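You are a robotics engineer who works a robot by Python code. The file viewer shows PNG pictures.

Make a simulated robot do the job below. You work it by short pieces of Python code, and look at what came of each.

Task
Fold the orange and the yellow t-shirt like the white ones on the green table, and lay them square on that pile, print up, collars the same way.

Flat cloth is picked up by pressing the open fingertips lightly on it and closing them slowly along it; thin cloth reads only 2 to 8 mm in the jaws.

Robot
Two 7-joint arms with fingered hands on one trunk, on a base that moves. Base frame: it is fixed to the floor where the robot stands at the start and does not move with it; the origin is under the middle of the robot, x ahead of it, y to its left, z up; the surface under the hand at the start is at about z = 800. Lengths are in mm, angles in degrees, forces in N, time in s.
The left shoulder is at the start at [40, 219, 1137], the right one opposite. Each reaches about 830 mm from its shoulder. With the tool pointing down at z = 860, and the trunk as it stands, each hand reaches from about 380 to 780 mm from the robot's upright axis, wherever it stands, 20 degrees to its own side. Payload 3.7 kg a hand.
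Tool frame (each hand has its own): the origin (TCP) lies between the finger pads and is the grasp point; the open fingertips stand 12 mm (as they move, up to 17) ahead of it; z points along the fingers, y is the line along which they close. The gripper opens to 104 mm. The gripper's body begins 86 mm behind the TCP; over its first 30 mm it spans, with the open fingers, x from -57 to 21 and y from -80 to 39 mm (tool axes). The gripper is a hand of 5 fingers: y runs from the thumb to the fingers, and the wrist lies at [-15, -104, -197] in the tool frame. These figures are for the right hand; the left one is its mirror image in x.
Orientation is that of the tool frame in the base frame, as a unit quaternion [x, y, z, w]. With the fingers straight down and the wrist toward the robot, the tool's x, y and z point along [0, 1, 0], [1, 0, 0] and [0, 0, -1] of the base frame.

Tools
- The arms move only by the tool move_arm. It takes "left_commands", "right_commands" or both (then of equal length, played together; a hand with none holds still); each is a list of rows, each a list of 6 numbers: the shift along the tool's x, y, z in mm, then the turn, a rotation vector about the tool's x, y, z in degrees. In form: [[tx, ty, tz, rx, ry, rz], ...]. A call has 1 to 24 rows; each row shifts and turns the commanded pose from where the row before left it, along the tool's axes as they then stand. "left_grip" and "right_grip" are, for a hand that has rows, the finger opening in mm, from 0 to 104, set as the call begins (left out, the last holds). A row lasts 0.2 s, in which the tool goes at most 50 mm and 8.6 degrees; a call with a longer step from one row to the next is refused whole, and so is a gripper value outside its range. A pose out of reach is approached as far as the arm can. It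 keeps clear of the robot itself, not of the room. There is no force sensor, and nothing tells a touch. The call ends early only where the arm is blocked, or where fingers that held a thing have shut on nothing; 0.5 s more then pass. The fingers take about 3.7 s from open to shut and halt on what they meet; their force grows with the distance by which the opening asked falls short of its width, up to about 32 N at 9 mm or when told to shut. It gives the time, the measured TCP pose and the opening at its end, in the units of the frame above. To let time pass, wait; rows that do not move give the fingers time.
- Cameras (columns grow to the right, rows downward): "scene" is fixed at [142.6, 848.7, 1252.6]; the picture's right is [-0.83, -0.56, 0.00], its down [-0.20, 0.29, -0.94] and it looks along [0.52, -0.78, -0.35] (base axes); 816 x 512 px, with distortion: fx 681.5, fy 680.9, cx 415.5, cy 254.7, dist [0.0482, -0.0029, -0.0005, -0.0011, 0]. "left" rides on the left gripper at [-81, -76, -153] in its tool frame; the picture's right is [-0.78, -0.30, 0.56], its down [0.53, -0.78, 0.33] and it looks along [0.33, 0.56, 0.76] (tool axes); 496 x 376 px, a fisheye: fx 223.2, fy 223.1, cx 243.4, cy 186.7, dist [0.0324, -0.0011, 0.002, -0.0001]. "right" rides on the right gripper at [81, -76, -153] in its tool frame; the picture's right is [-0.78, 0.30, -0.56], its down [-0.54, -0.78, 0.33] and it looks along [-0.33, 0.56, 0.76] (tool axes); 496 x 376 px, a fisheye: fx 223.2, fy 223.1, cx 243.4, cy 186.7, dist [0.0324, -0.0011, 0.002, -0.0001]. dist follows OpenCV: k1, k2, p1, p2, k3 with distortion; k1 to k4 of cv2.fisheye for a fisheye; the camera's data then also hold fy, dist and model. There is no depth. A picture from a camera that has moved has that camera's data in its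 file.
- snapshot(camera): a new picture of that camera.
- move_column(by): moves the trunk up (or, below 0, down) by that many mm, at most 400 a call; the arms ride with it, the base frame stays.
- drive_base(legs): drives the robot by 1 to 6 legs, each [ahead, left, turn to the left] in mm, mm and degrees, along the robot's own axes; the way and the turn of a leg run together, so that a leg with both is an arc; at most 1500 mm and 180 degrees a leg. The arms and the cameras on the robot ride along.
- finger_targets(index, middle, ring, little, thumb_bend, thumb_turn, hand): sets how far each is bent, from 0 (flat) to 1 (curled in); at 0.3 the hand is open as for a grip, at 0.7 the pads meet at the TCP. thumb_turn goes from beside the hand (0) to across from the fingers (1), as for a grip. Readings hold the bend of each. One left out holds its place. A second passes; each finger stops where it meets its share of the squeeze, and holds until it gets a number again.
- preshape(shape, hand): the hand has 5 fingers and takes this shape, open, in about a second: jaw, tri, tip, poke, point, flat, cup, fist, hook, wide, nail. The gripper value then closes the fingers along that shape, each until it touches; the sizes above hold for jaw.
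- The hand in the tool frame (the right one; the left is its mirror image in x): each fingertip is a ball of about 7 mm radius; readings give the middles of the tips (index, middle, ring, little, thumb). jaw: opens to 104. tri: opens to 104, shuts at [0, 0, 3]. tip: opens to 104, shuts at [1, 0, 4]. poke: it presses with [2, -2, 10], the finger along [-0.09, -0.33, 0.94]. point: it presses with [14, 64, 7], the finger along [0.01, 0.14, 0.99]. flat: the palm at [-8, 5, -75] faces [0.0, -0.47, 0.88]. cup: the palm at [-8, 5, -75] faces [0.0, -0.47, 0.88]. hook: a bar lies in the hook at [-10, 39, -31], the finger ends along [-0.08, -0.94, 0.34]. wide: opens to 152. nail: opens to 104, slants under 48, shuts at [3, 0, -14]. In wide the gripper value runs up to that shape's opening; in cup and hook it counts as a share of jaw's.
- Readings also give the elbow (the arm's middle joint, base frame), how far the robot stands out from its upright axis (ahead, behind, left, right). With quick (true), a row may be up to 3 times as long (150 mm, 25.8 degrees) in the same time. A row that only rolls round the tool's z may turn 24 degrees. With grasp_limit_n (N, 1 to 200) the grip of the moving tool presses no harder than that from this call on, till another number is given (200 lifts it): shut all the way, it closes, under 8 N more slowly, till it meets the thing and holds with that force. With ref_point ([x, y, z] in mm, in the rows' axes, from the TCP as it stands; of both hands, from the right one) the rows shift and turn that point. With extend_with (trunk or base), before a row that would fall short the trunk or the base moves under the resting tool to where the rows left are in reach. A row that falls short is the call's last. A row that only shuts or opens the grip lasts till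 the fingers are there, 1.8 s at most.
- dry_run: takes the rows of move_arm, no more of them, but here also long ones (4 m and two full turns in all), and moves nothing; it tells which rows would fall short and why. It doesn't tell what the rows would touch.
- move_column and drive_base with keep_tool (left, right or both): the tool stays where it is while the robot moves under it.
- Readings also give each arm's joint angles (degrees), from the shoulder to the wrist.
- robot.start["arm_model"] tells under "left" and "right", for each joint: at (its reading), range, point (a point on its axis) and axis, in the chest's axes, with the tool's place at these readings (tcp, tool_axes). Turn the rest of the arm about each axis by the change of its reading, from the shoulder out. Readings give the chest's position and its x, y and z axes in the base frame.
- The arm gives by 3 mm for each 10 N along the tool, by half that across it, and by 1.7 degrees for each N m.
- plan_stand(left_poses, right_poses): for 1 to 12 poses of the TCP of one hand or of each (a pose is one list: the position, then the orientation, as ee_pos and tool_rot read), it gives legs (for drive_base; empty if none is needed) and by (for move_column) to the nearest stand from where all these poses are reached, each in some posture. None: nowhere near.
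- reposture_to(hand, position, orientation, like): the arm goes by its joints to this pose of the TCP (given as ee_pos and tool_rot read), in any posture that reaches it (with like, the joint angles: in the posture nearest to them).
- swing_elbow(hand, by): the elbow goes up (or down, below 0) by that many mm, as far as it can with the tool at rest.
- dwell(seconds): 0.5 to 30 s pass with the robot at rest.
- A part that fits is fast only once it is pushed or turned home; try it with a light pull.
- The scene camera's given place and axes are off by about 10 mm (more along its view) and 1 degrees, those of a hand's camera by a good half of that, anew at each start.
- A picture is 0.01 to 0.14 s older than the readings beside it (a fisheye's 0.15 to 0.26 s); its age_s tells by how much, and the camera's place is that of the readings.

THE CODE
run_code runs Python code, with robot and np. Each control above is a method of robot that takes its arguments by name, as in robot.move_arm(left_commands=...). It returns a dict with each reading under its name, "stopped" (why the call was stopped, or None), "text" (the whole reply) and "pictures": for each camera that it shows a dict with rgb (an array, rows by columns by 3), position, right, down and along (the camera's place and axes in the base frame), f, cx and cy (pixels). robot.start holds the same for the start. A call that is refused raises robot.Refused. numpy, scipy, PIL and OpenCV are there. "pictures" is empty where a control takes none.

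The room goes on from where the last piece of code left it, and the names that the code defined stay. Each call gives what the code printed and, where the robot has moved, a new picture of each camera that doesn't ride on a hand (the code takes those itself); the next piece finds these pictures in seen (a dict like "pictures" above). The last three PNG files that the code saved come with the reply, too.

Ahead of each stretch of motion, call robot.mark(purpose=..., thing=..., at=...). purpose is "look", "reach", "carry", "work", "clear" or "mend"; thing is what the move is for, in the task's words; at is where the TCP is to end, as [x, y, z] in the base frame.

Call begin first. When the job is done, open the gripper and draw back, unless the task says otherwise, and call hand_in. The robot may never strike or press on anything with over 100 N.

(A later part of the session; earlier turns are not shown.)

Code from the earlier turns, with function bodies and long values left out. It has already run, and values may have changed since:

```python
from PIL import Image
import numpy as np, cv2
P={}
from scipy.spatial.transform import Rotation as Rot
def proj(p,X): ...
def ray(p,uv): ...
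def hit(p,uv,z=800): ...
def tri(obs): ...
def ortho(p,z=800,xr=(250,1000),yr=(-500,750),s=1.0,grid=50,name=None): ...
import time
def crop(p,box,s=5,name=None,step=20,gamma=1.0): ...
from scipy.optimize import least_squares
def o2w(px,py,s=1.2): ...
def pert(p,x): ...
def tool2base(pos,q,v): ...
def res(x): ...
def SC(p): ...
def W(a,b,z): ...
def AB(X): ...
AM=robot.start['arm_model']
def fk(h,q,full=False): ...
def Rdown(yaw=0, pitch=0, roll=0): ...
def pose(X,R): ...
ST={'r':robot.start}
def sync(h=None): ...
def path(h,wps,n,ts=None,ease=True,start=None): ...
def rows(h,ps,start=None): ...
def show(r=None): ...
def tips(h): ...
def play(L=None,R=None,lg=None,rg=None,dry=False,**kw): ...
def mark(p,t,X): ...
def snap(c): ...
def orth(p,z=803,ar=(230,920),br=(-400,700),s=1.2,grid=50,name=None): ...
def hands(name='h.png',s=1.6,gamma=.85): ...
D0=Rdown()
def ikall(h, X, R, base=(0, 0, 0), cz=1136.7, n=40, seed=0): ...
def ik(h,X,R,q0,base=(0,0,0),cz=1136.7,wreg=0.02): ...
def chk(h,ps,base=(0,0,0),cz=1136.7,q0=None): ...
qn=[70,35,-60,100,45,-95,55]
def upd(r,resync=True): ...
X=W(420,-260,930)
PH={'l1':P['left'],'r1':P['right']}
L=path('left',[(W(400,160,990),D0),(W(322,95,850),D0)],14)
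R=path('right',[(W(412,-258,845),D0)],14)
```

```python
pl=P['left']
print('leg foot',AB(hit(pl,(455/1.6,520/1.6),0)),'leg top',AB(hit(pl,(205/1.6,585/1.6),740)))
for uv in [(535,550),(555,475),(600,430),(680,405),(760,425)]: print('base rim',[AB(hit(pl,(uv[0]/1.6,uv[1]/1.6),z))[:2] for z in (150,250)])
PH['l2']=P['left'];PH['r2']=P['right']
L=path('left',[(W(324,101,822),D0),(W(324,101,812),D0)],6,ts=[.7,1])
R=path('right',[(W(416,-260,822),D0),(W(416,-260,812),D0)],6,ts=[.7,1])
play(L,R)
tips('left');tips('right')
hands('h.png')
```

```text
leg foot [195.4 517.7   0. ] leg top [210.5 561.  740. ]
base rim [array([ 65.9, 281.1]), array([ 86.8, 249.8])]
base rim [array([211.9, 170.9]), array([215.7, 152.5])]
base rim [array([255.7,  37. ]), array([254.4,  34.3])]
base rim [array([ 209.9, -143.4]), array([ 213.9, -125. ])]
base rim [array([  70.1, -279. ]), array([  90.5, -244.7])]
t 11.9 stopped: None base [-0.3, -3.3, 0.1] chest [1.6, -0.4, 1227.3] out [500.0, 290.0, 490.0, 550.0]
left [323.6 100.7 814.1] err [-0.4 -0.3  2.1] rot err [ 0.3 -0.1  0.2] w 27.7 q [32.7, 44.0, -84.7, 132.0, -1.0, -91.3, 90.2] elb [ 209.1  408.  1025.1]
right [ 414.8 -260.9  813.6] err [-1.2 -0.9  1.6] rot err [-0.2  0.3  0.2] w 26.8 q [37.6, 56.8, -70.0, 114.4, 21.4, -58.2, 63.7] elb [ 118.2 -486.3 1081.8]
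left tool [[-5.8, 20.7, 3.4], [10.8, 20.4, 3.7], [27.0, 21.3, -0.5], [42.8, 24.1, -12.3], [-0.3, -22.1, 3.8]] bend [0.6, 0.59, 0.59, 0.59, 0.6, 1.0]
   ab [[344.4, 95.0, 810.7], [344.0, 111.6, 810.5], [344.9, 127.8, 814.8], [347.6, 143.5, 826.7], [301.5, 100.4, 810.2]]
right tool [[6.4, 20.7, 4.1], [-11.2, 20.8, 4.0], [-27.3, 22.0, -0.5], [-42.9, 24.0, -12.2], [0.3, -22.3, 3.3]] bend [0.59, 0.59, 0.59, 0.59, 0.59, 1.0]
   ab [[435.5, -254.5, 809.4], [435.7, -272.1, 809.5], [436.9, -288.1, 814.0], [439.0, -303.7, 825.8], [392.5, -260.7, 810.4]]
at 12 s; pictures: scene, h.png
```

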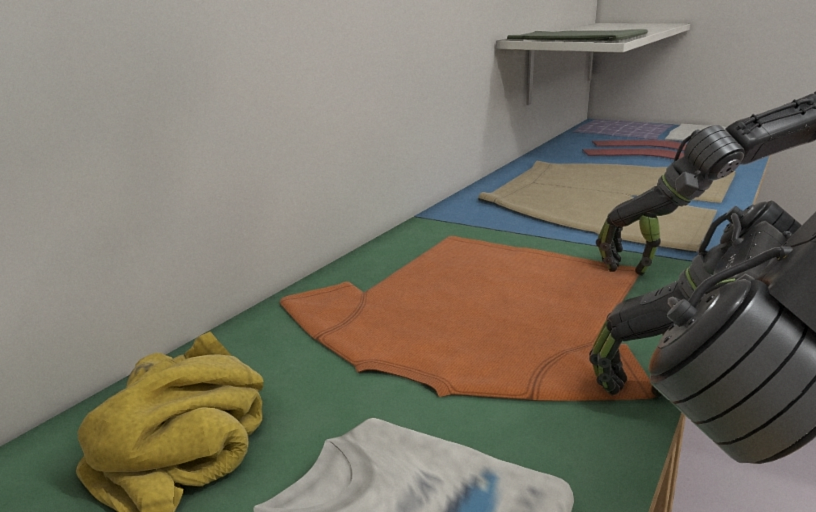

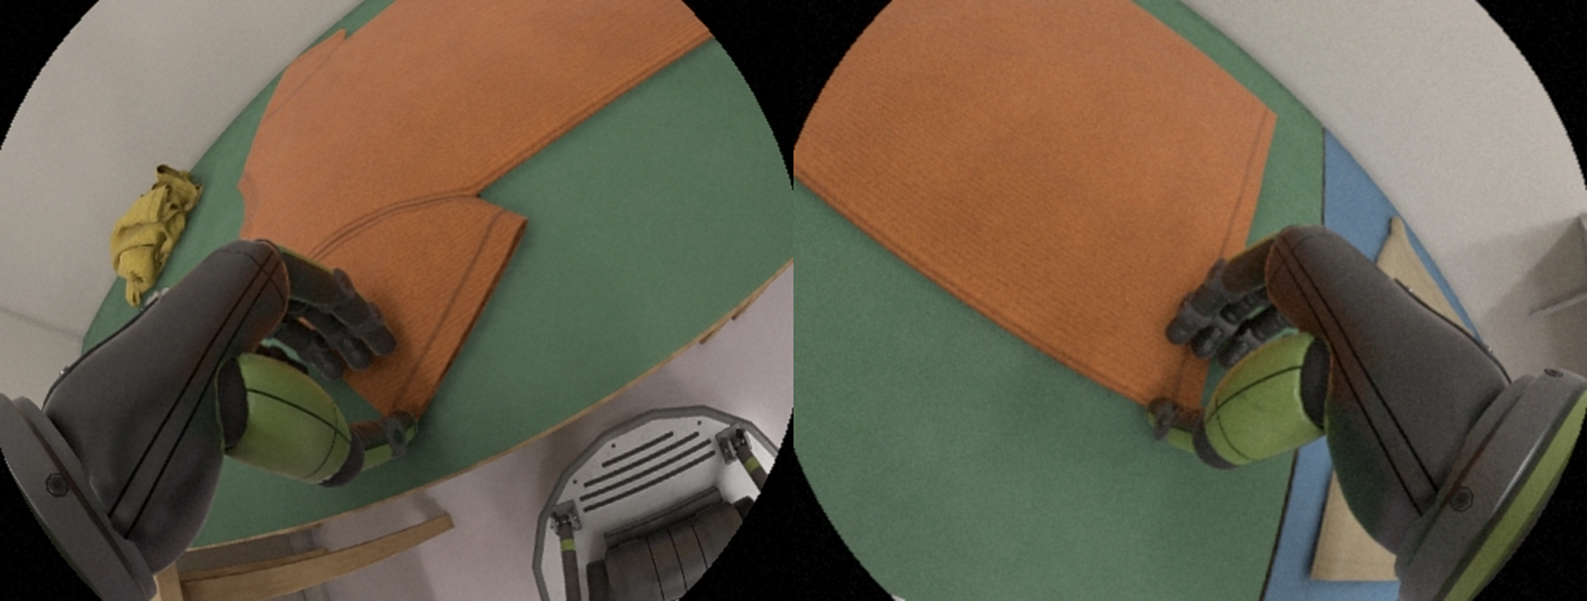

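```python
L=path('left',[(W(324,101,808),D0)],2)
R=path('right',[(W(416,-260,808),D0)],2)
play(L,R)
tips('left');tips('right')
crop(snap('left'),(60,280,496,376),3,'a.png',gamma=.7,step=0)
```

```text
t 12.7 stopped: None base [-0.3, -3.3, 0.1] chest [0.3, -0.2, 1227.7] out [500.0, 290.0, 490.0, 550.0]
left [324.5 100.7 813.2] err [ 0.5 -0.3  5.2] rot err [ 0.3 -0.6  0.2] w 26.8 q [32.5, 44.0, -84.7, 131.7, -1.6, -90.9, 90.3] elb [ 209.1  408.  1025.1]
right [ 415.6 -261.2  812.2] err [-0.4 -1.2  4.2] rot err [-0.1 -0.1  0.1] w 27.0 q [37.4, 56.5, -70.0, 113.9, 20.9, -57.7, 63.8] elb [ 118.3 -485.4 1080.9]
left tool [[-5.8, 20.0, 4.7], [10.5, 20.1, 3.5], [27.0, 21.3, -0.5], [42.8, 24.1, -12.3], [-0.3, -22.1, 3.8]] bend [0.6, 0.6, 0.59, 0.59, 0.6, 1.0]
   ab [[344.6, 95.0, 808.7], [344.6, 111.3, 809.9], [345.8, 127.8, 814.0], [348.4, 143.6, 825.9], [302.5, 100.4, 809.2]]
right tool [[6.1, 20.7, 3.6], [-11.2, 20.8, 4.0], [-27.3, 22.0, -0.5], [-42.9, 24.0, -12.2], [0.3, -22.3, 3.3]] bend [0.6, 0.6, 0.59, 0.59, 0.6, 1.0]
   ab [[436.3, -255.1, 808.6], [436.5, -272.4, 808.2], [437.7, -288.4, 812.8], [439.7, -304.0, 824.5], [393.3, -260.9, 808.9]]
at 13 s; pictures: scene, a.png
```

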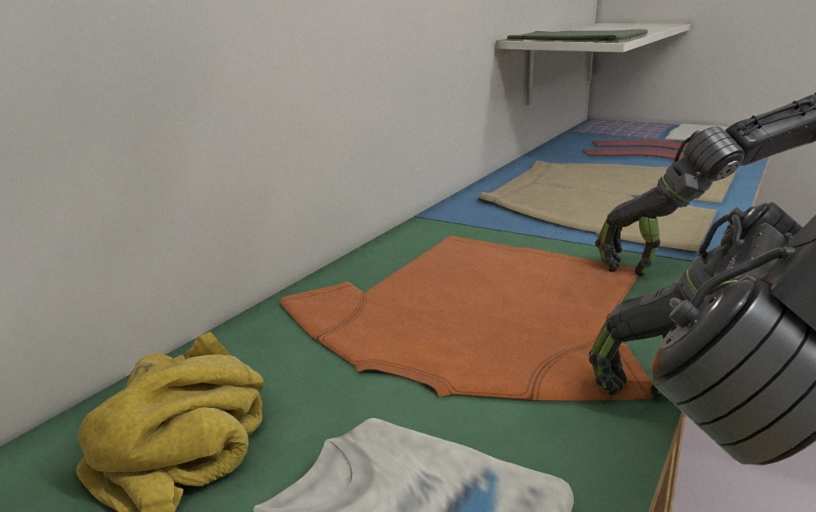

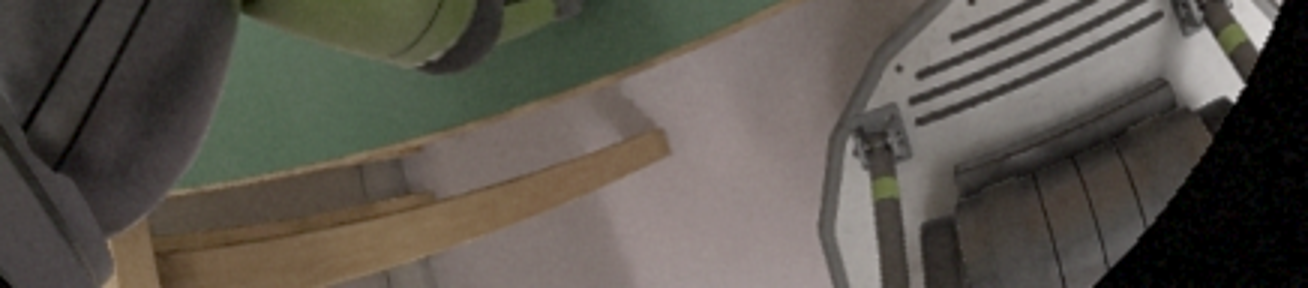

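```python
mark('work','orange t-shirt, pinch and fold the near side in',W(605,101,840))
L=path('left',[(W(334,101,809),D0)],5,ease=False);L+=[L[-1]]*3
R=path('right',[(W(426,-260,809),D0)],5,ease=False);R+=[R[-1]]*3
t0=time.time()
play(L,R,lg=0,rg=0)
print(time.time()-t0)
tips('left');tips('right')
def zoomh(name='z.png',box=(170,150,330,310),s=5):
    a=crop(snap('left'),box,s,step=0,gamma=.8);b=crop(snap('right'),(496-box[2],box[1],496-box[0],box[3]),s,step=0,gamma=.8)
    I=Image.new('RGB',(a.width*2,a.height));I.paste(a,(0,0));I.paste(b,(a.width,0));I.save(name)
hands('h.png');zoomh()
```

```text
t 14.8 stopped: None base [-0.4, -3.3, 0.1] chest [0.3, -0.4, 1227.7] out [500.0, 290.0, 490.0, 540.0]
left [333.7 101.  812.9] err [-0.3  0.   3.9] rot err [ 0.3 -0.3  0.1] w 0.0 q [33.3, 44.0, -83.7, 130.5, 0.2, -89.7, 89.4] elb [ 212.2  408.  1026.9]
right [ 425.3 -261.2  812.9] err [-0.7 -1.2  3.9] rot err [0.1 0.1 0.2] w 0.0 q [38.5, 55.5, -69.8, 112.1, 22.5, -57.6, 62.3] elb [ 124.5 -483.2 1079. ]
58.35967803001404
left tool [[-7.5, 1.1, 4.2], [9.7, 1.9, 3.7], [28.2, 0.1, 0.7], [43.1, 2.3, -12.0], [2.3, 1.0, 2.0]] bend [0.71, 0.71, 0.72, 0.72, 0.7, 1.0]
   ab [[334.8, 93.6, 808.7], [335.6, 110.8, 809.3], [333.8, 129.2, 812.4], [335.9, 144.1, 825.1], [334.7, 103.3, 810.9]]
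right tool [[5.8, 5.7, 4.3], [-11.3, 5.8, 4.2], [-27.2, -0.3, 1.1], [-43.0, 3.1, -12.3], [-0.7, -7.6, 3.8]] bend [0.68, 0.7, 0.72, 0.72, 0.7, 1.0]
   ab [[430.9, -255.4, 808.6], [431.1, -272.5, 808.7], [425.0, -288.4, 811.8], [428.5, -304.2, 825.1], [417.7, -262.0, 809.1]]
at 15 s; pictures: scene, h.png, z.png
```

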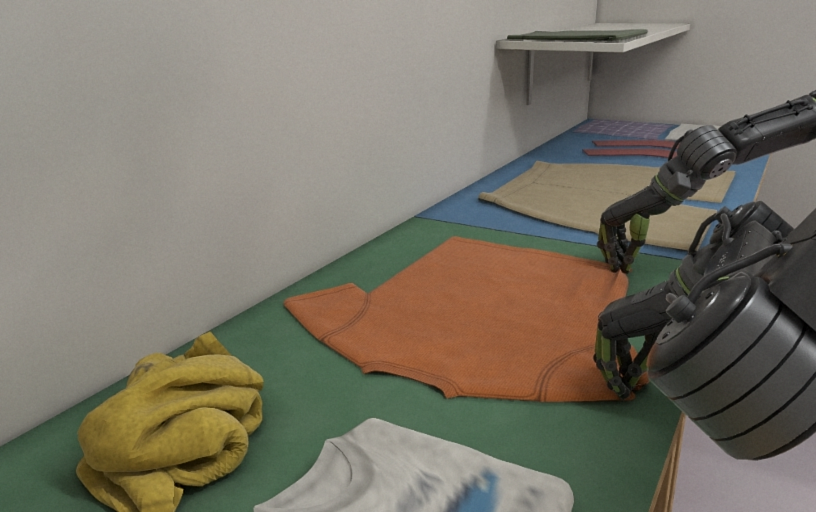

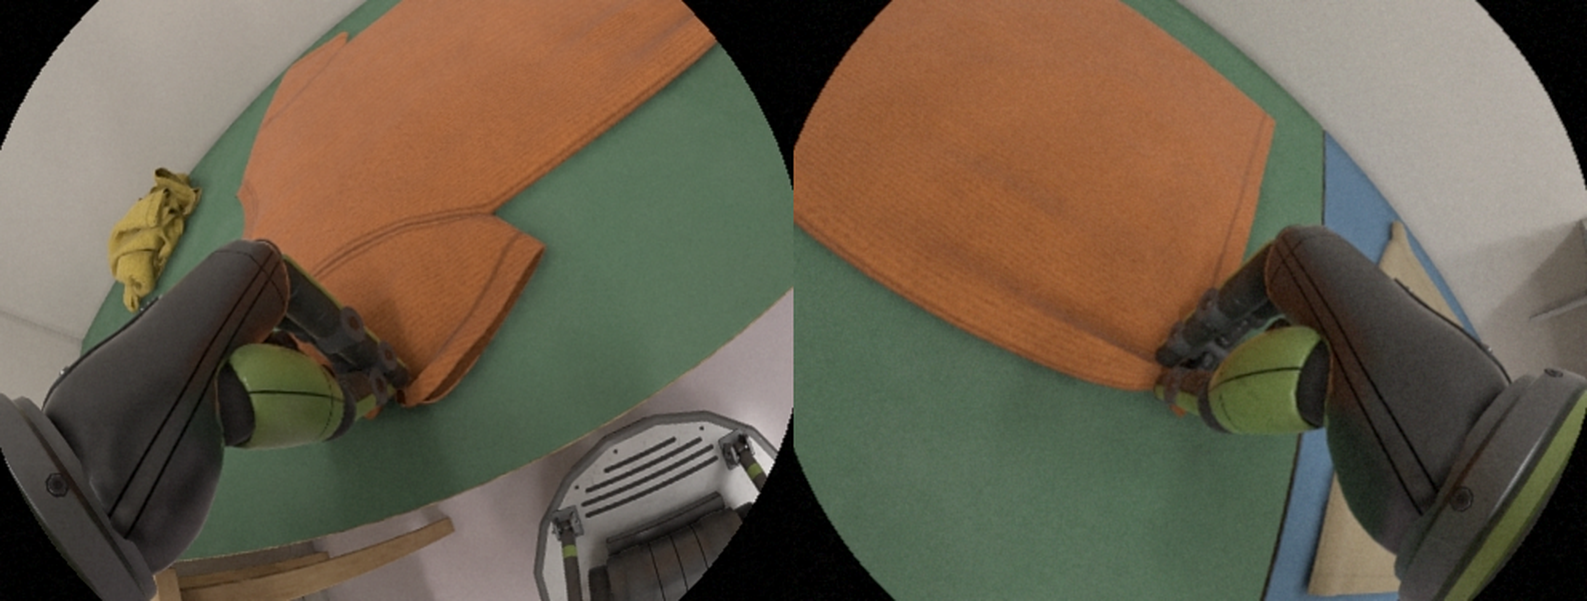

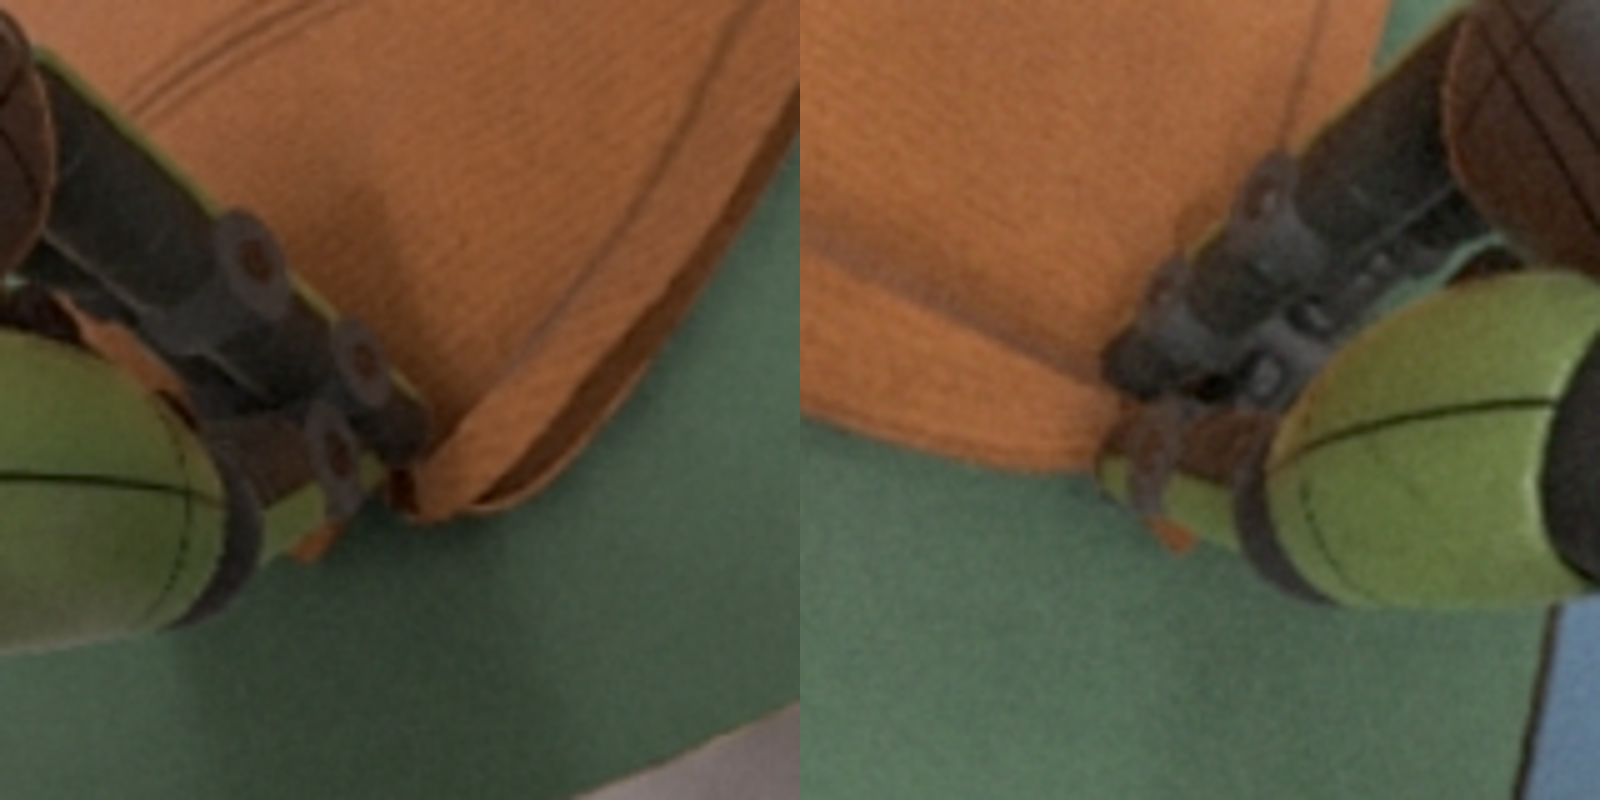

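```python
L=path('left',[(W(342,101,845),D0),(W(385,101,895),Rdown(0,-5))],6)
R=path('right',[(W(428,-260,822),D0),(W(438,-260,838),Rdown(0,-8))],6)
t0=time.time()
play(L,R)
print(time.time()-t0)
tips('left');tips('right')
hands('h.png');zoomh()
orth(snap('scene'),z=804,name='a.png')
```

```text
t 17.2 stopped: None base [-0.3, -3.3, 0.1] chest [2.4, -0.4, 1226.6] out [520.0, 290.0, 490.0, 540.0]
left [383.9 101.  895.3] err [-1.1 -0.   0.3] rot err [0.3 0.1 0.3] w 0.0 q [45.9, 43.7, -71.5, 132.1, 25.6, -96.2, 81.1] elb [ 254.8  404.  1063. ]
right [ 437.5 -260.9  839.6] err [-0.5 -0.9  1.6] rot err [-0.2  0.2  0.2] w 0.0 q [46.3, 53.2, -68.8, 109.2, 38.3, -65.6, 53.7] elb [ 151.2 -477.4 1090.9]
45.21815347671509
left tool [[-6.7, -0.3, 3.1], [12.1, 3.9, 4.2], [28.3, 4.1, 1.0], [43.4, 6.2, -12.1], [2.6, -4.9, 1.3]] bend [0.7, 0.71, 0.71, 0.71, 0.71, 1.0]
   ab [[383.4, 94.3, 892.2], [387.3, 113.1, 890.8], [387.7, 129.3, 894.1], [390.9, 144.3, 907.0], [378.9, 103.6, 894.5]]
right tool [[5.8, 5.7, 4.3], [-11.3, 5.8, 4.2], [-27.2, -0.3, 1.1], [-43.0, 3.1, -12.3], [0.8, -8.3, 4.3]] bend [0.67, 0.7, 0.72, 0.72, 0.7, 1.0]
   ab [[442.5, -255.1, 834.5], [442.7, -272.2, 834.7], [437.2, -288.1, 838.6], [442.5, -303.9, 851.5], [428.7, -260.2, 836.5]]
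at 17 s; pictures: scene, h.png, z.png, a.png
```

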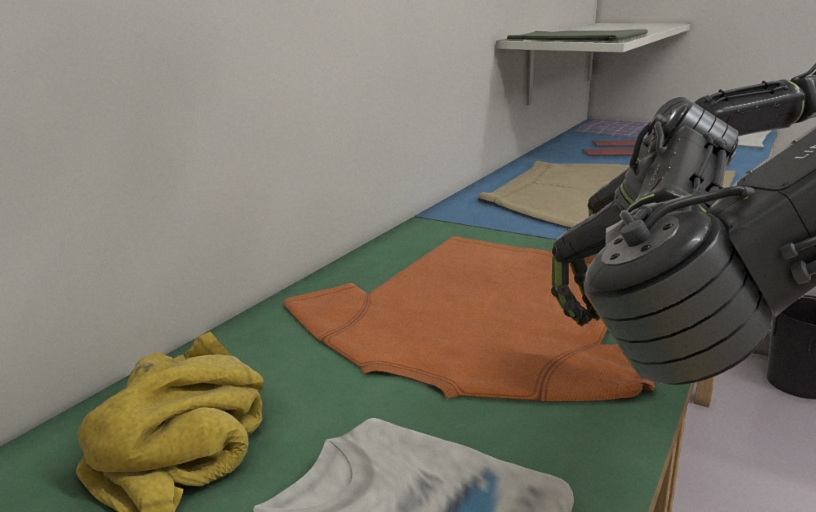

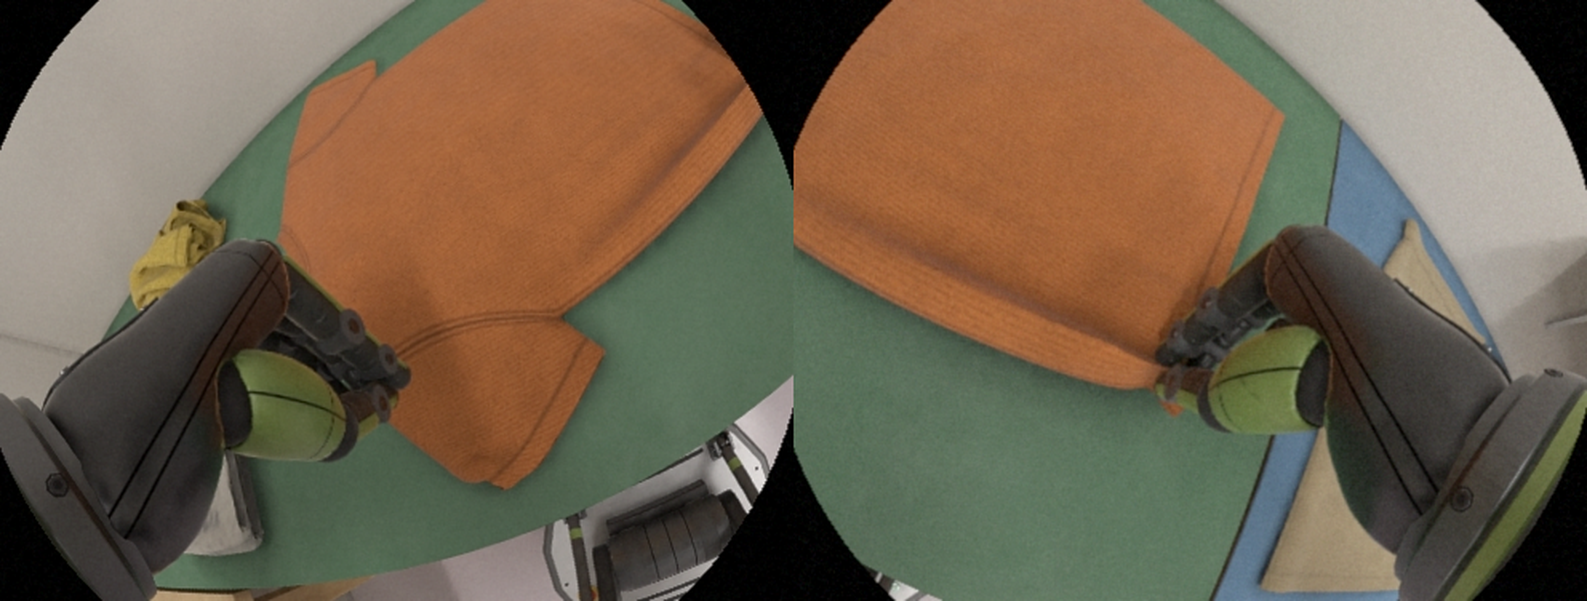

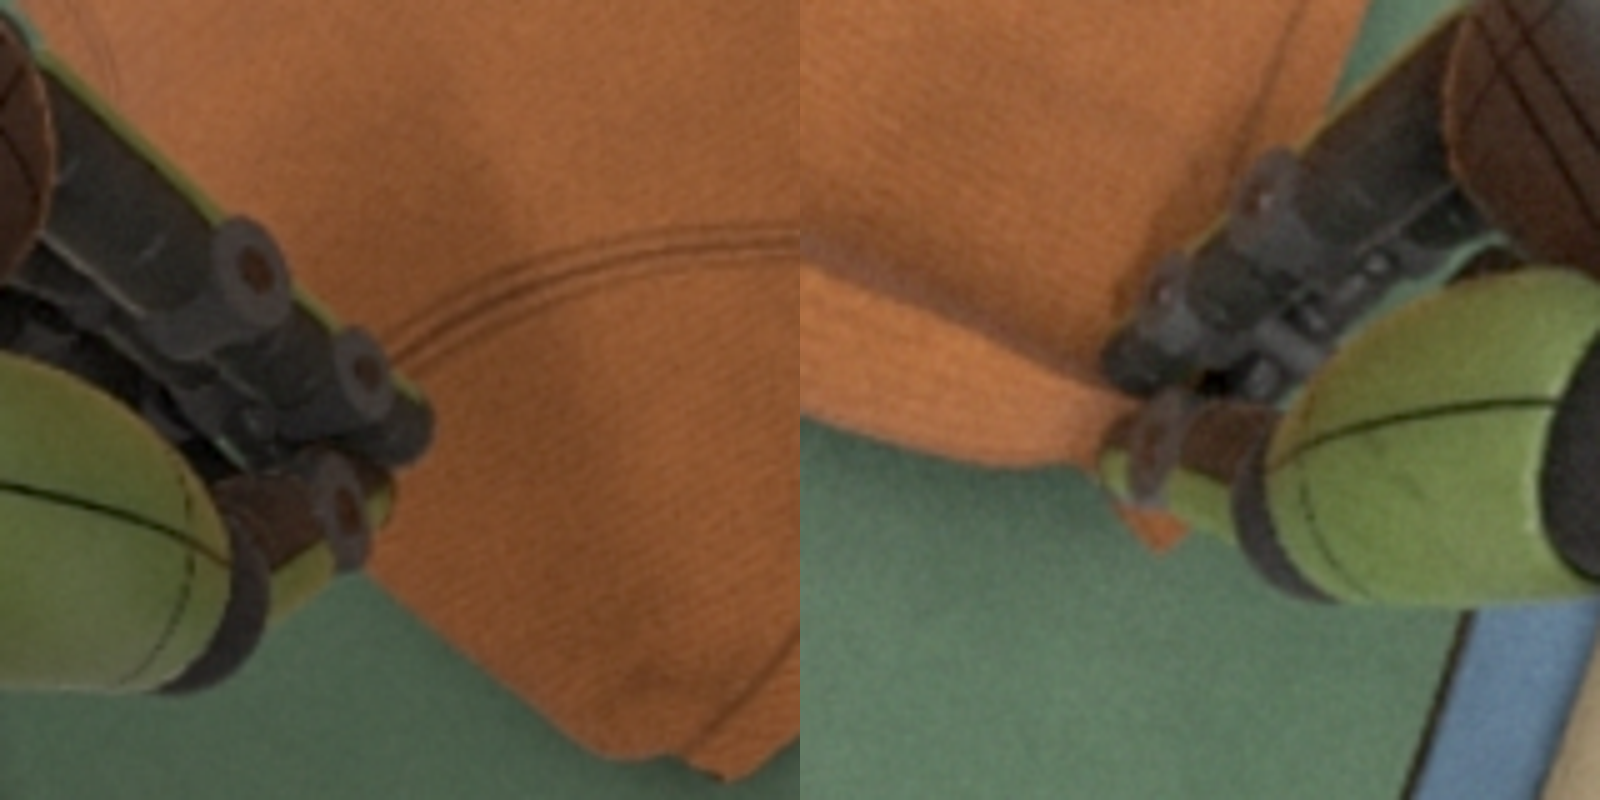

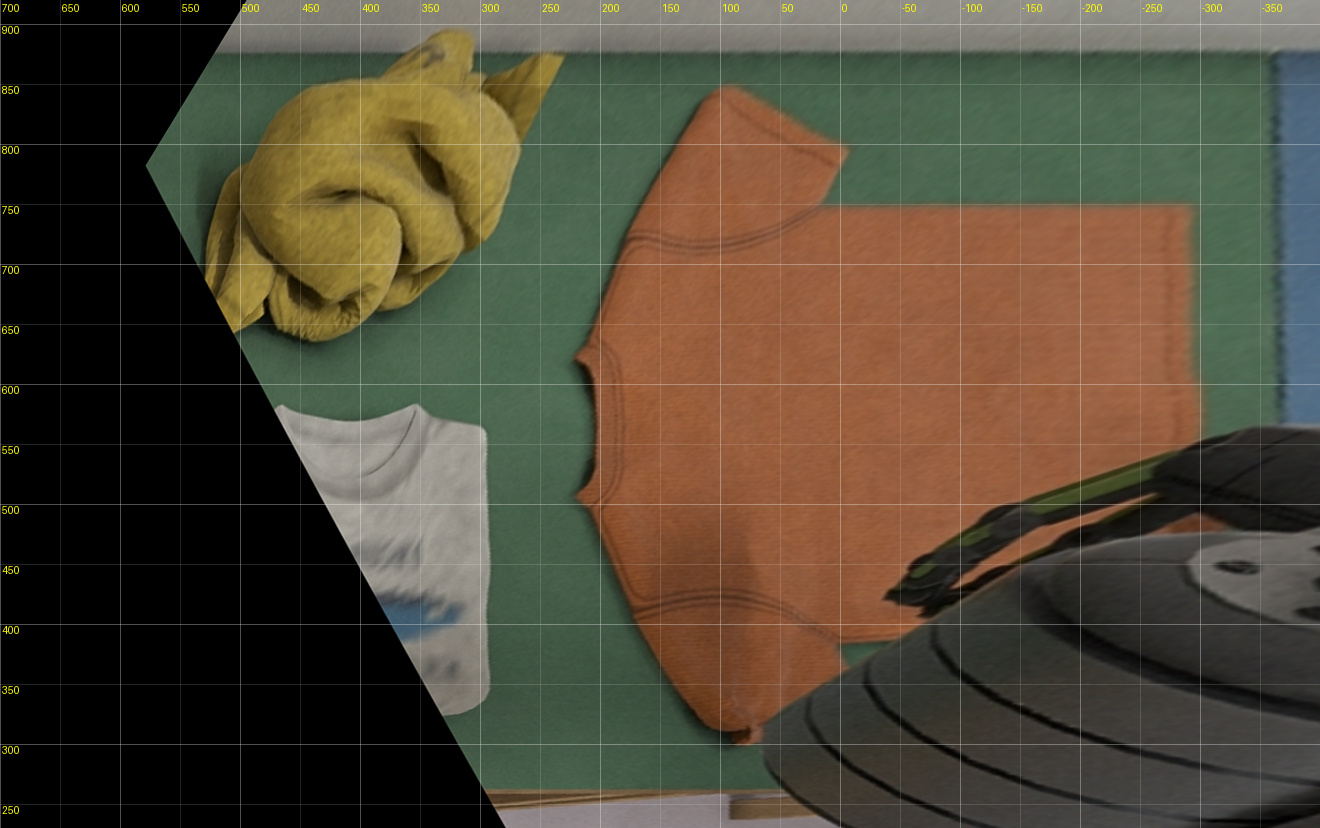

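```python
orth(P['left'],z=806,ar=(250,500),br=(-50,250),s=3,name='a.png')
crop(P['scene'],(520,320,700,430),7,'b.png',step=0)
```

```text
at 17 s; pictures: a.png, b.png
```

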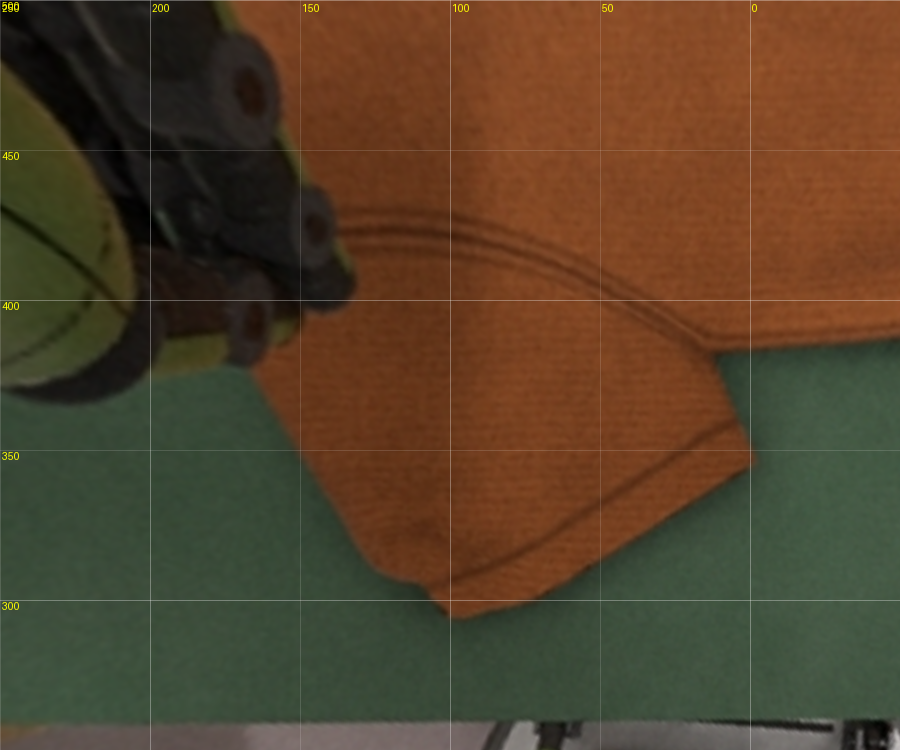

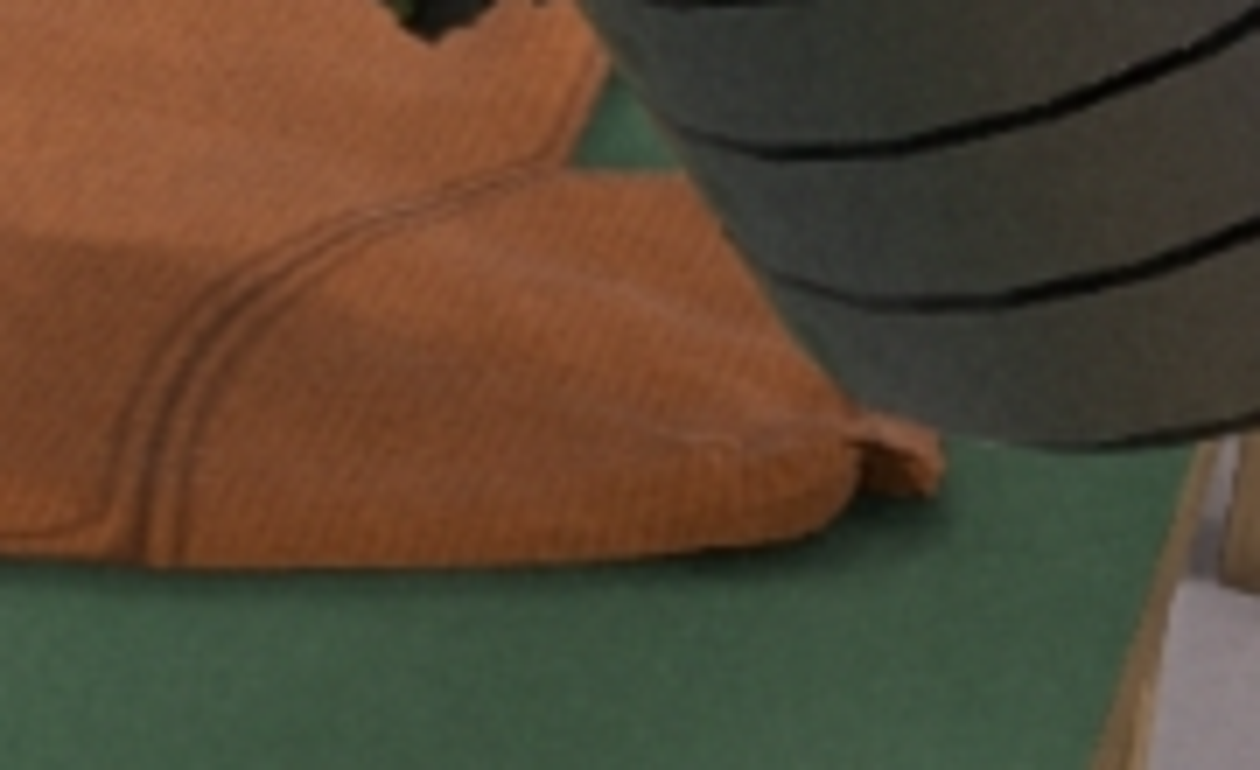

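```python
mark('mend','orange t-shirt, near sleeve',W(338,88,810))
L=path('left',[(W(352,92,862),D0),(W(338,88,828),D0),(W(338,88,809.5),D0)],9,ts=[.45,.8,1])
play(L,lg=38)
tips('left')
L=path('left',[(W(357,88,809.5),D0)],7,ease=False);L+=[L[-1]]*2
play(L,lg=0,grasp_limit_n=10)
tips('left')
hands('h.png');zoomh()
```

```text
t 19.5 stopped: None base [-0.3, -3.3, 0.1] chest [1.3, -0.3, 1227.4] out [520.0, 290.0, 480.0, 540.0]
left [337.3  87.7 814. ] err [-0.7 -0.3  4.5] rot err [ 0.  -0.2  0.1] w 37.3 q [34.1, 41.4, -83.6, 129.3, 1.1, -90.9, 89.3] elb [ 219.2  396.4 1021. ]
right [ 437.  -261.   839.6] err [-1.  -1.   1.6] rot err [-0.2  0.2  0.2] w 0.0 q [46.3, 53.1, -68.8, 109.0, 38.3, -65.5, 53.6] elb [ 151.2 -477.4 1090.9]
left tool [[-6.1, 26.0, 3.4], [11.5, 26.0, 4.1], [28.4, 27.4, -0.1], [43.6, 29.0, -12.3], [0.9, -26.8, 2.5]] bend [0.55, 0.56, 0.55, 0.55, 0.56, 1.0]
   ab [[363.3, 81.6, 810.7], [363.3, 99.2, 810.0], [364.7, 116.1, 814.2], [366.2, 131.3, 826.4], [310.5, 88.5, 811.4]]
t 21.8 stopped: None base [-0.3, -3.3, 0.1] chest [0.8, -0.8, 1227.3] out [520.0, 290.0, 480.0, 540.0]
left [355.4  86.3 814.2] err [-1.6 -1.7  4.7] rot err [-0.2  0.3 -0.1] w 0.0 q [35.6, 41.2, -81.7, 126.8, 4.1, -88.7, 87.6] elb [ 225.   394.7 1025. ]
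right [ 437.1 -261.3  839.6] err [-0.9 -1.3  1.6] rot err [-0.2  0.2  0.2] w 0.0 q [46.3, 53.0, -68.8, 108.9, 38.3, -65.5, 53.5] elb [ 152.1 -476.6 1091. ]
left tool [[-6.1, 3.0, 3.1], [11.0, 3.0, 3.9], [28.1, 0.1, -0.2], [43.2, 2.8, -11.6], [2.0, -10.2, 3.8]] bend [0.7, 0.71, 0.72, 0.72, 0.7, 1.0]
   ab [[358.3, 80.1, 811.1], [358.4, 97.2, 810.3], [355.5, 114.4, 814.3], [358.3, 129.5, 825.7], [345.2, 88.3, 810.5]]
at 22 s; pictures: scene, h.png, z.png
```

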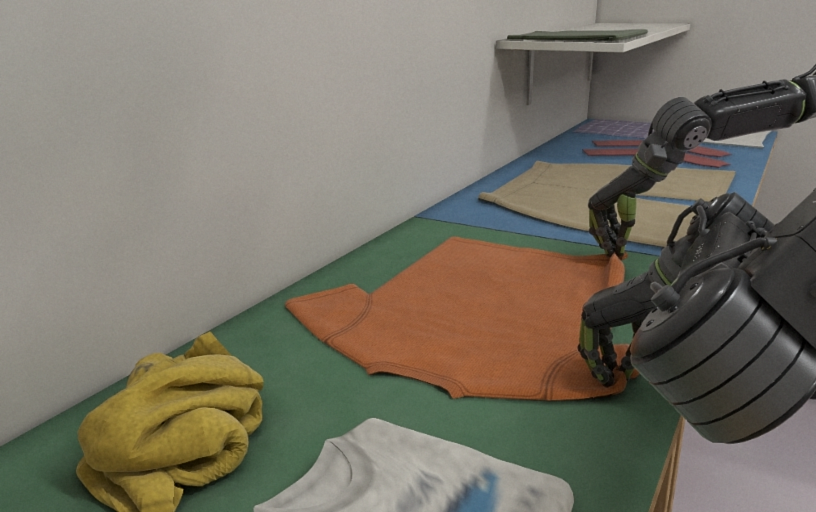

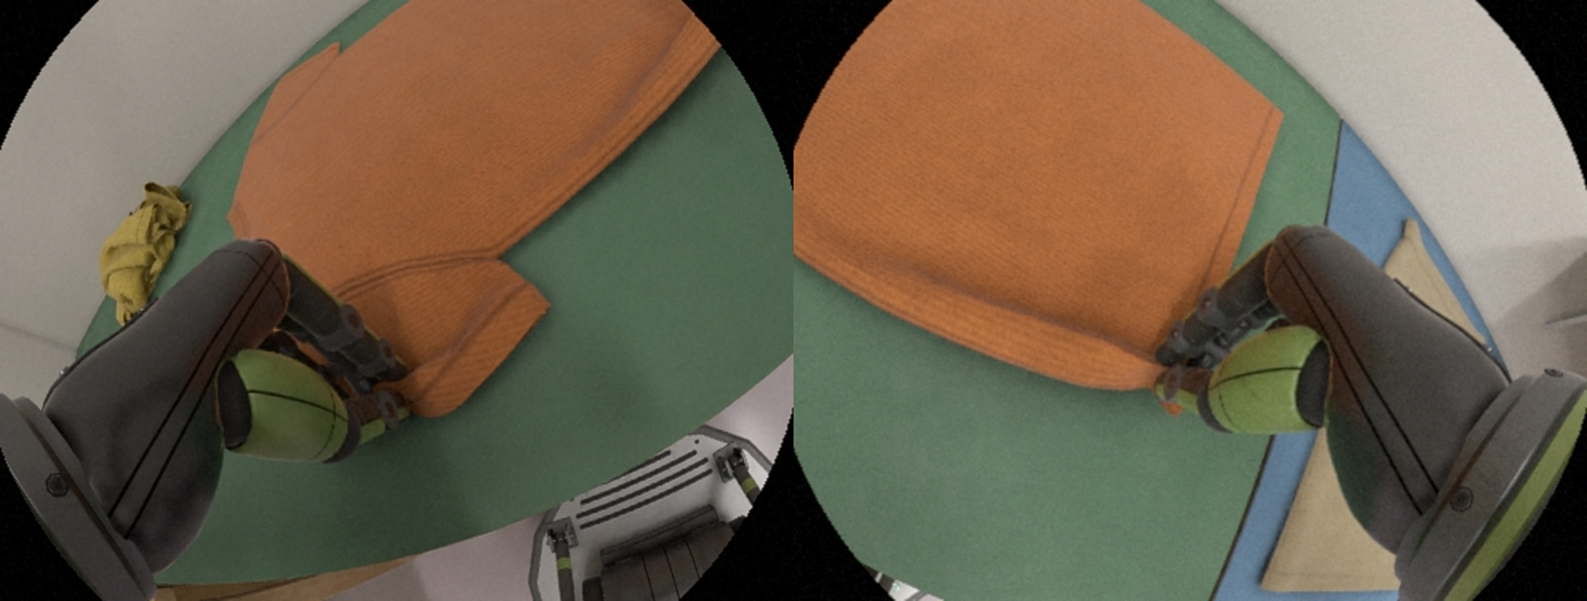

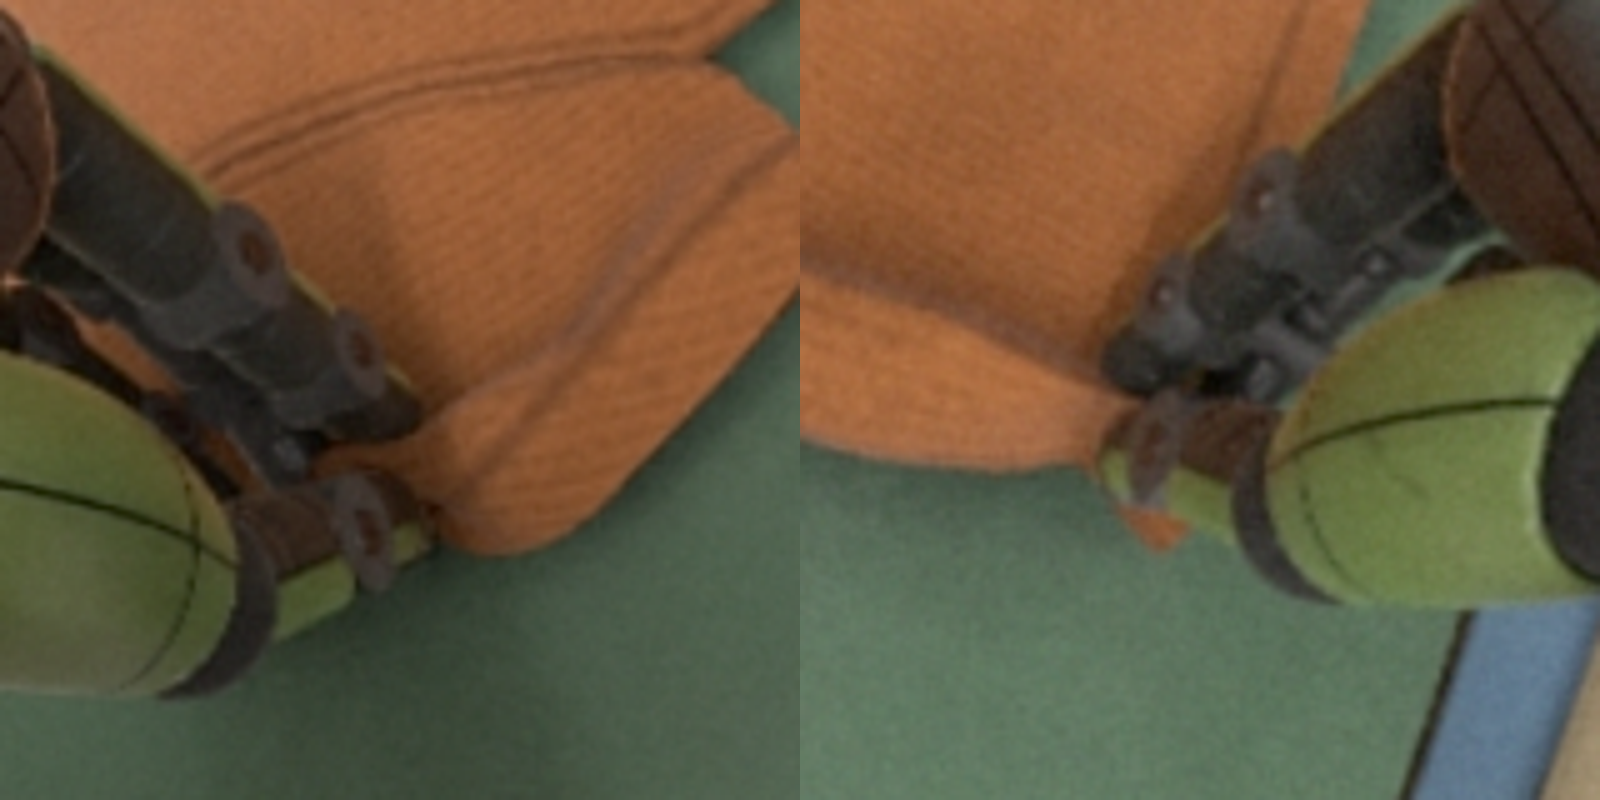

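```python
mark('work','orange t-shirt, fold the near side in',W(552,88,832))
L=path('left',[(W(365,88,840),D0),(W(400,88,878),Rdown(0,-6)),(W(455,88,895),Rdown(0,-15))],8)
R=path('right',[(W(447,-260,842),Rdown(0,-14)),(W(462,-260,843),Rdown(0,-22))],8)
play(L,R)
tips('left');tips('right')
hands('h.png')
```

```text
t 24.0 stopped: None base [-0.3, -3.3, 0.1] chest [3.2, -0.3, 1226.7] out [560.0, 290.0, 470.0, 500.0]
left [454.2  88.  895.7] err [-0.8 -0.   0.7] rot err [-0.  -0.3  0.1] w 0.0 q [53.6, 37.6, -67.1, 111.8, 42.1, -91.3, 69.6] elb [ 290.3  373.7 1078.1]
right [ 461.4 -260.8  845.3] err [-0.6 -0.8  2.3] rot err [-0.3  0.2  0.1] w 0.0 q [55.5, 44.6, -69.9, 93.2, 55.8, -75.0, 41.6] elb [ 202.  -447.7 1096.9]
left tool [[-5.6, 4.1, 4.1], [11.5, 2.8, 3.3], [28.1, 0.1, -0.2], [43.2, 2.8, -11.6], [1.1, -9.5, 4.6]] bend [0.7, 0.71, 0.72, 0.72, 0.7, 1.0]
   ab [[457.1, 82.4, 890.7], [456.1, 99.5, 891.8], [454.3, 116.1, 895.8], [459.8, 131.2, 906.2], [443.9, 89.1, 893.7]]
right tool [[5.8, 5.7, 4.3], [-11.3, 5.8, 4.2], [-27.2, -0.3, 1.1], [-43.0, 3.1, -12.3], [0.8, -8.3, 4.3]] bend [0.67, 0.7, 0.72, 0.72, 0.7, 1.0]
   ab [[465.1, -255.0, 839.1], [465.2, -272.1, 839.3], [460.8, -288.0, 844.5], [469.0, -303.7, 855.7], [452.1, -260.0, 844.5]]
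at 24 s; pictures: scene, h.png
```

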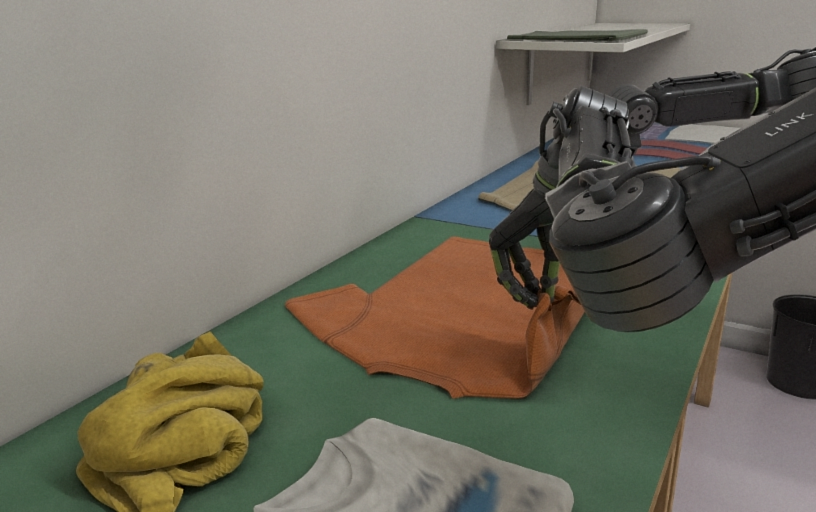

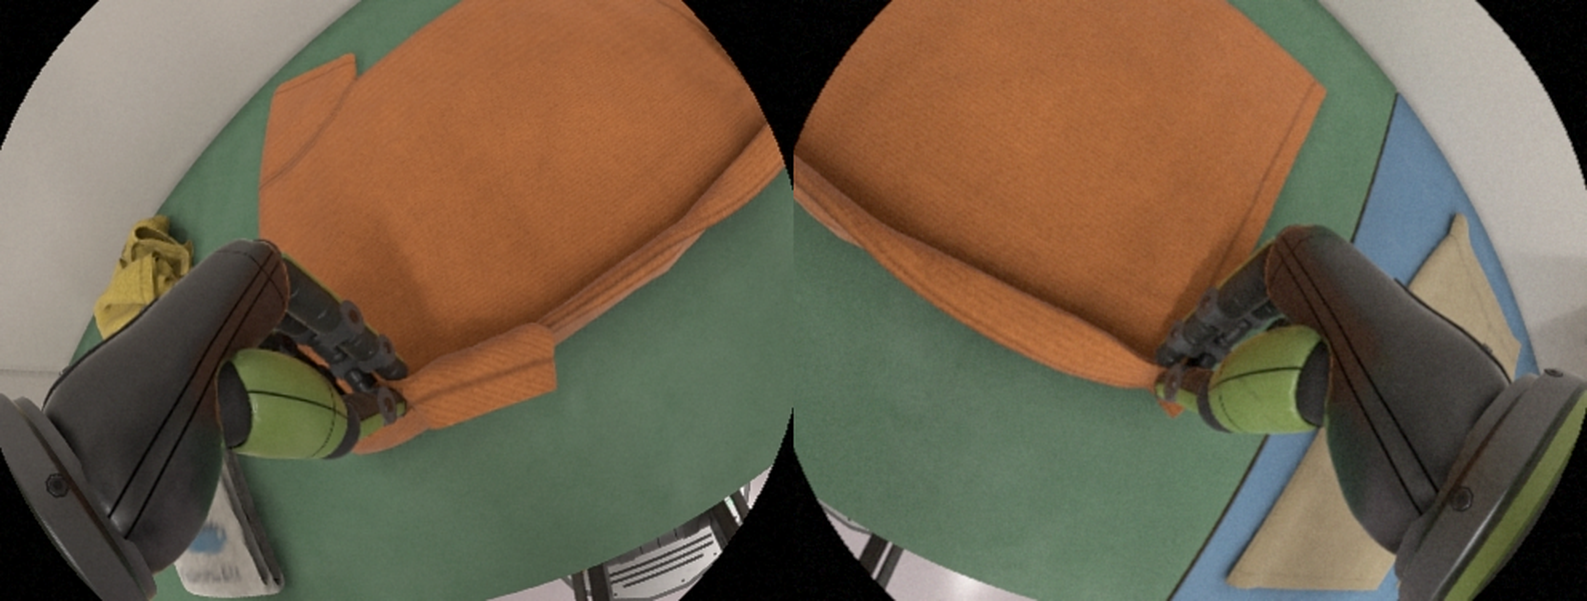

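```python
L=path('left',[(W(510,88,878),Rdown(0,-26)),(W(556,88,840),Rdown(0,-38))],7)
R=path('right',[(W(483,-260,842),Rdown(0,-32)),(W(502,-260,835),Rdown(0,-42))],7)
play(L,R)
hands('h.png')
def orth2(name,z=808,ar=(350,880),br=(-350,300),s=1.2,cams=('left','right')):
    ims=[orth(P[c],z=z,ar=ar,br=br,s=s) for c in cams]
    I=Image.new('RGB',(sum(i.width for i in ims),ims[0].height));x=0
    for i in ims:I.paste(i,(x,0));x+=i.width
    I.save(name)
orth2('a.png')
orth(snap('scene'),z=806,name='b.png')
```

```text
t 26.6 stopped: None base [-0.3, -3.3, 0.1] chest [4.5, -0.4, 1226.8] out [630.0, 290.0, 360.0, 410.0]
left [555.2  87.8 840.9] err [-0.8 -0.2  0.9] rot err [ 0.1 -0.1  0. ] w 0.0 q [62.7, 16.1, -64.7, 51.8, 59.5, -86.9, 35.9] elb [ 343.6  260.5 1093. ]
right [ 501.7 -260.7  836.6] err [-0.3 -0.7  1.6] rot err [-0.3  0.2 -0.1] w 0.0 q [63.9, 25.1, -70.6, 53.9, 68.1, -86.9, 21.3] elb [ 276.9 -362.1 1103. ]
at 27 s; pictures: scene, h.png, a.png, b.png
```

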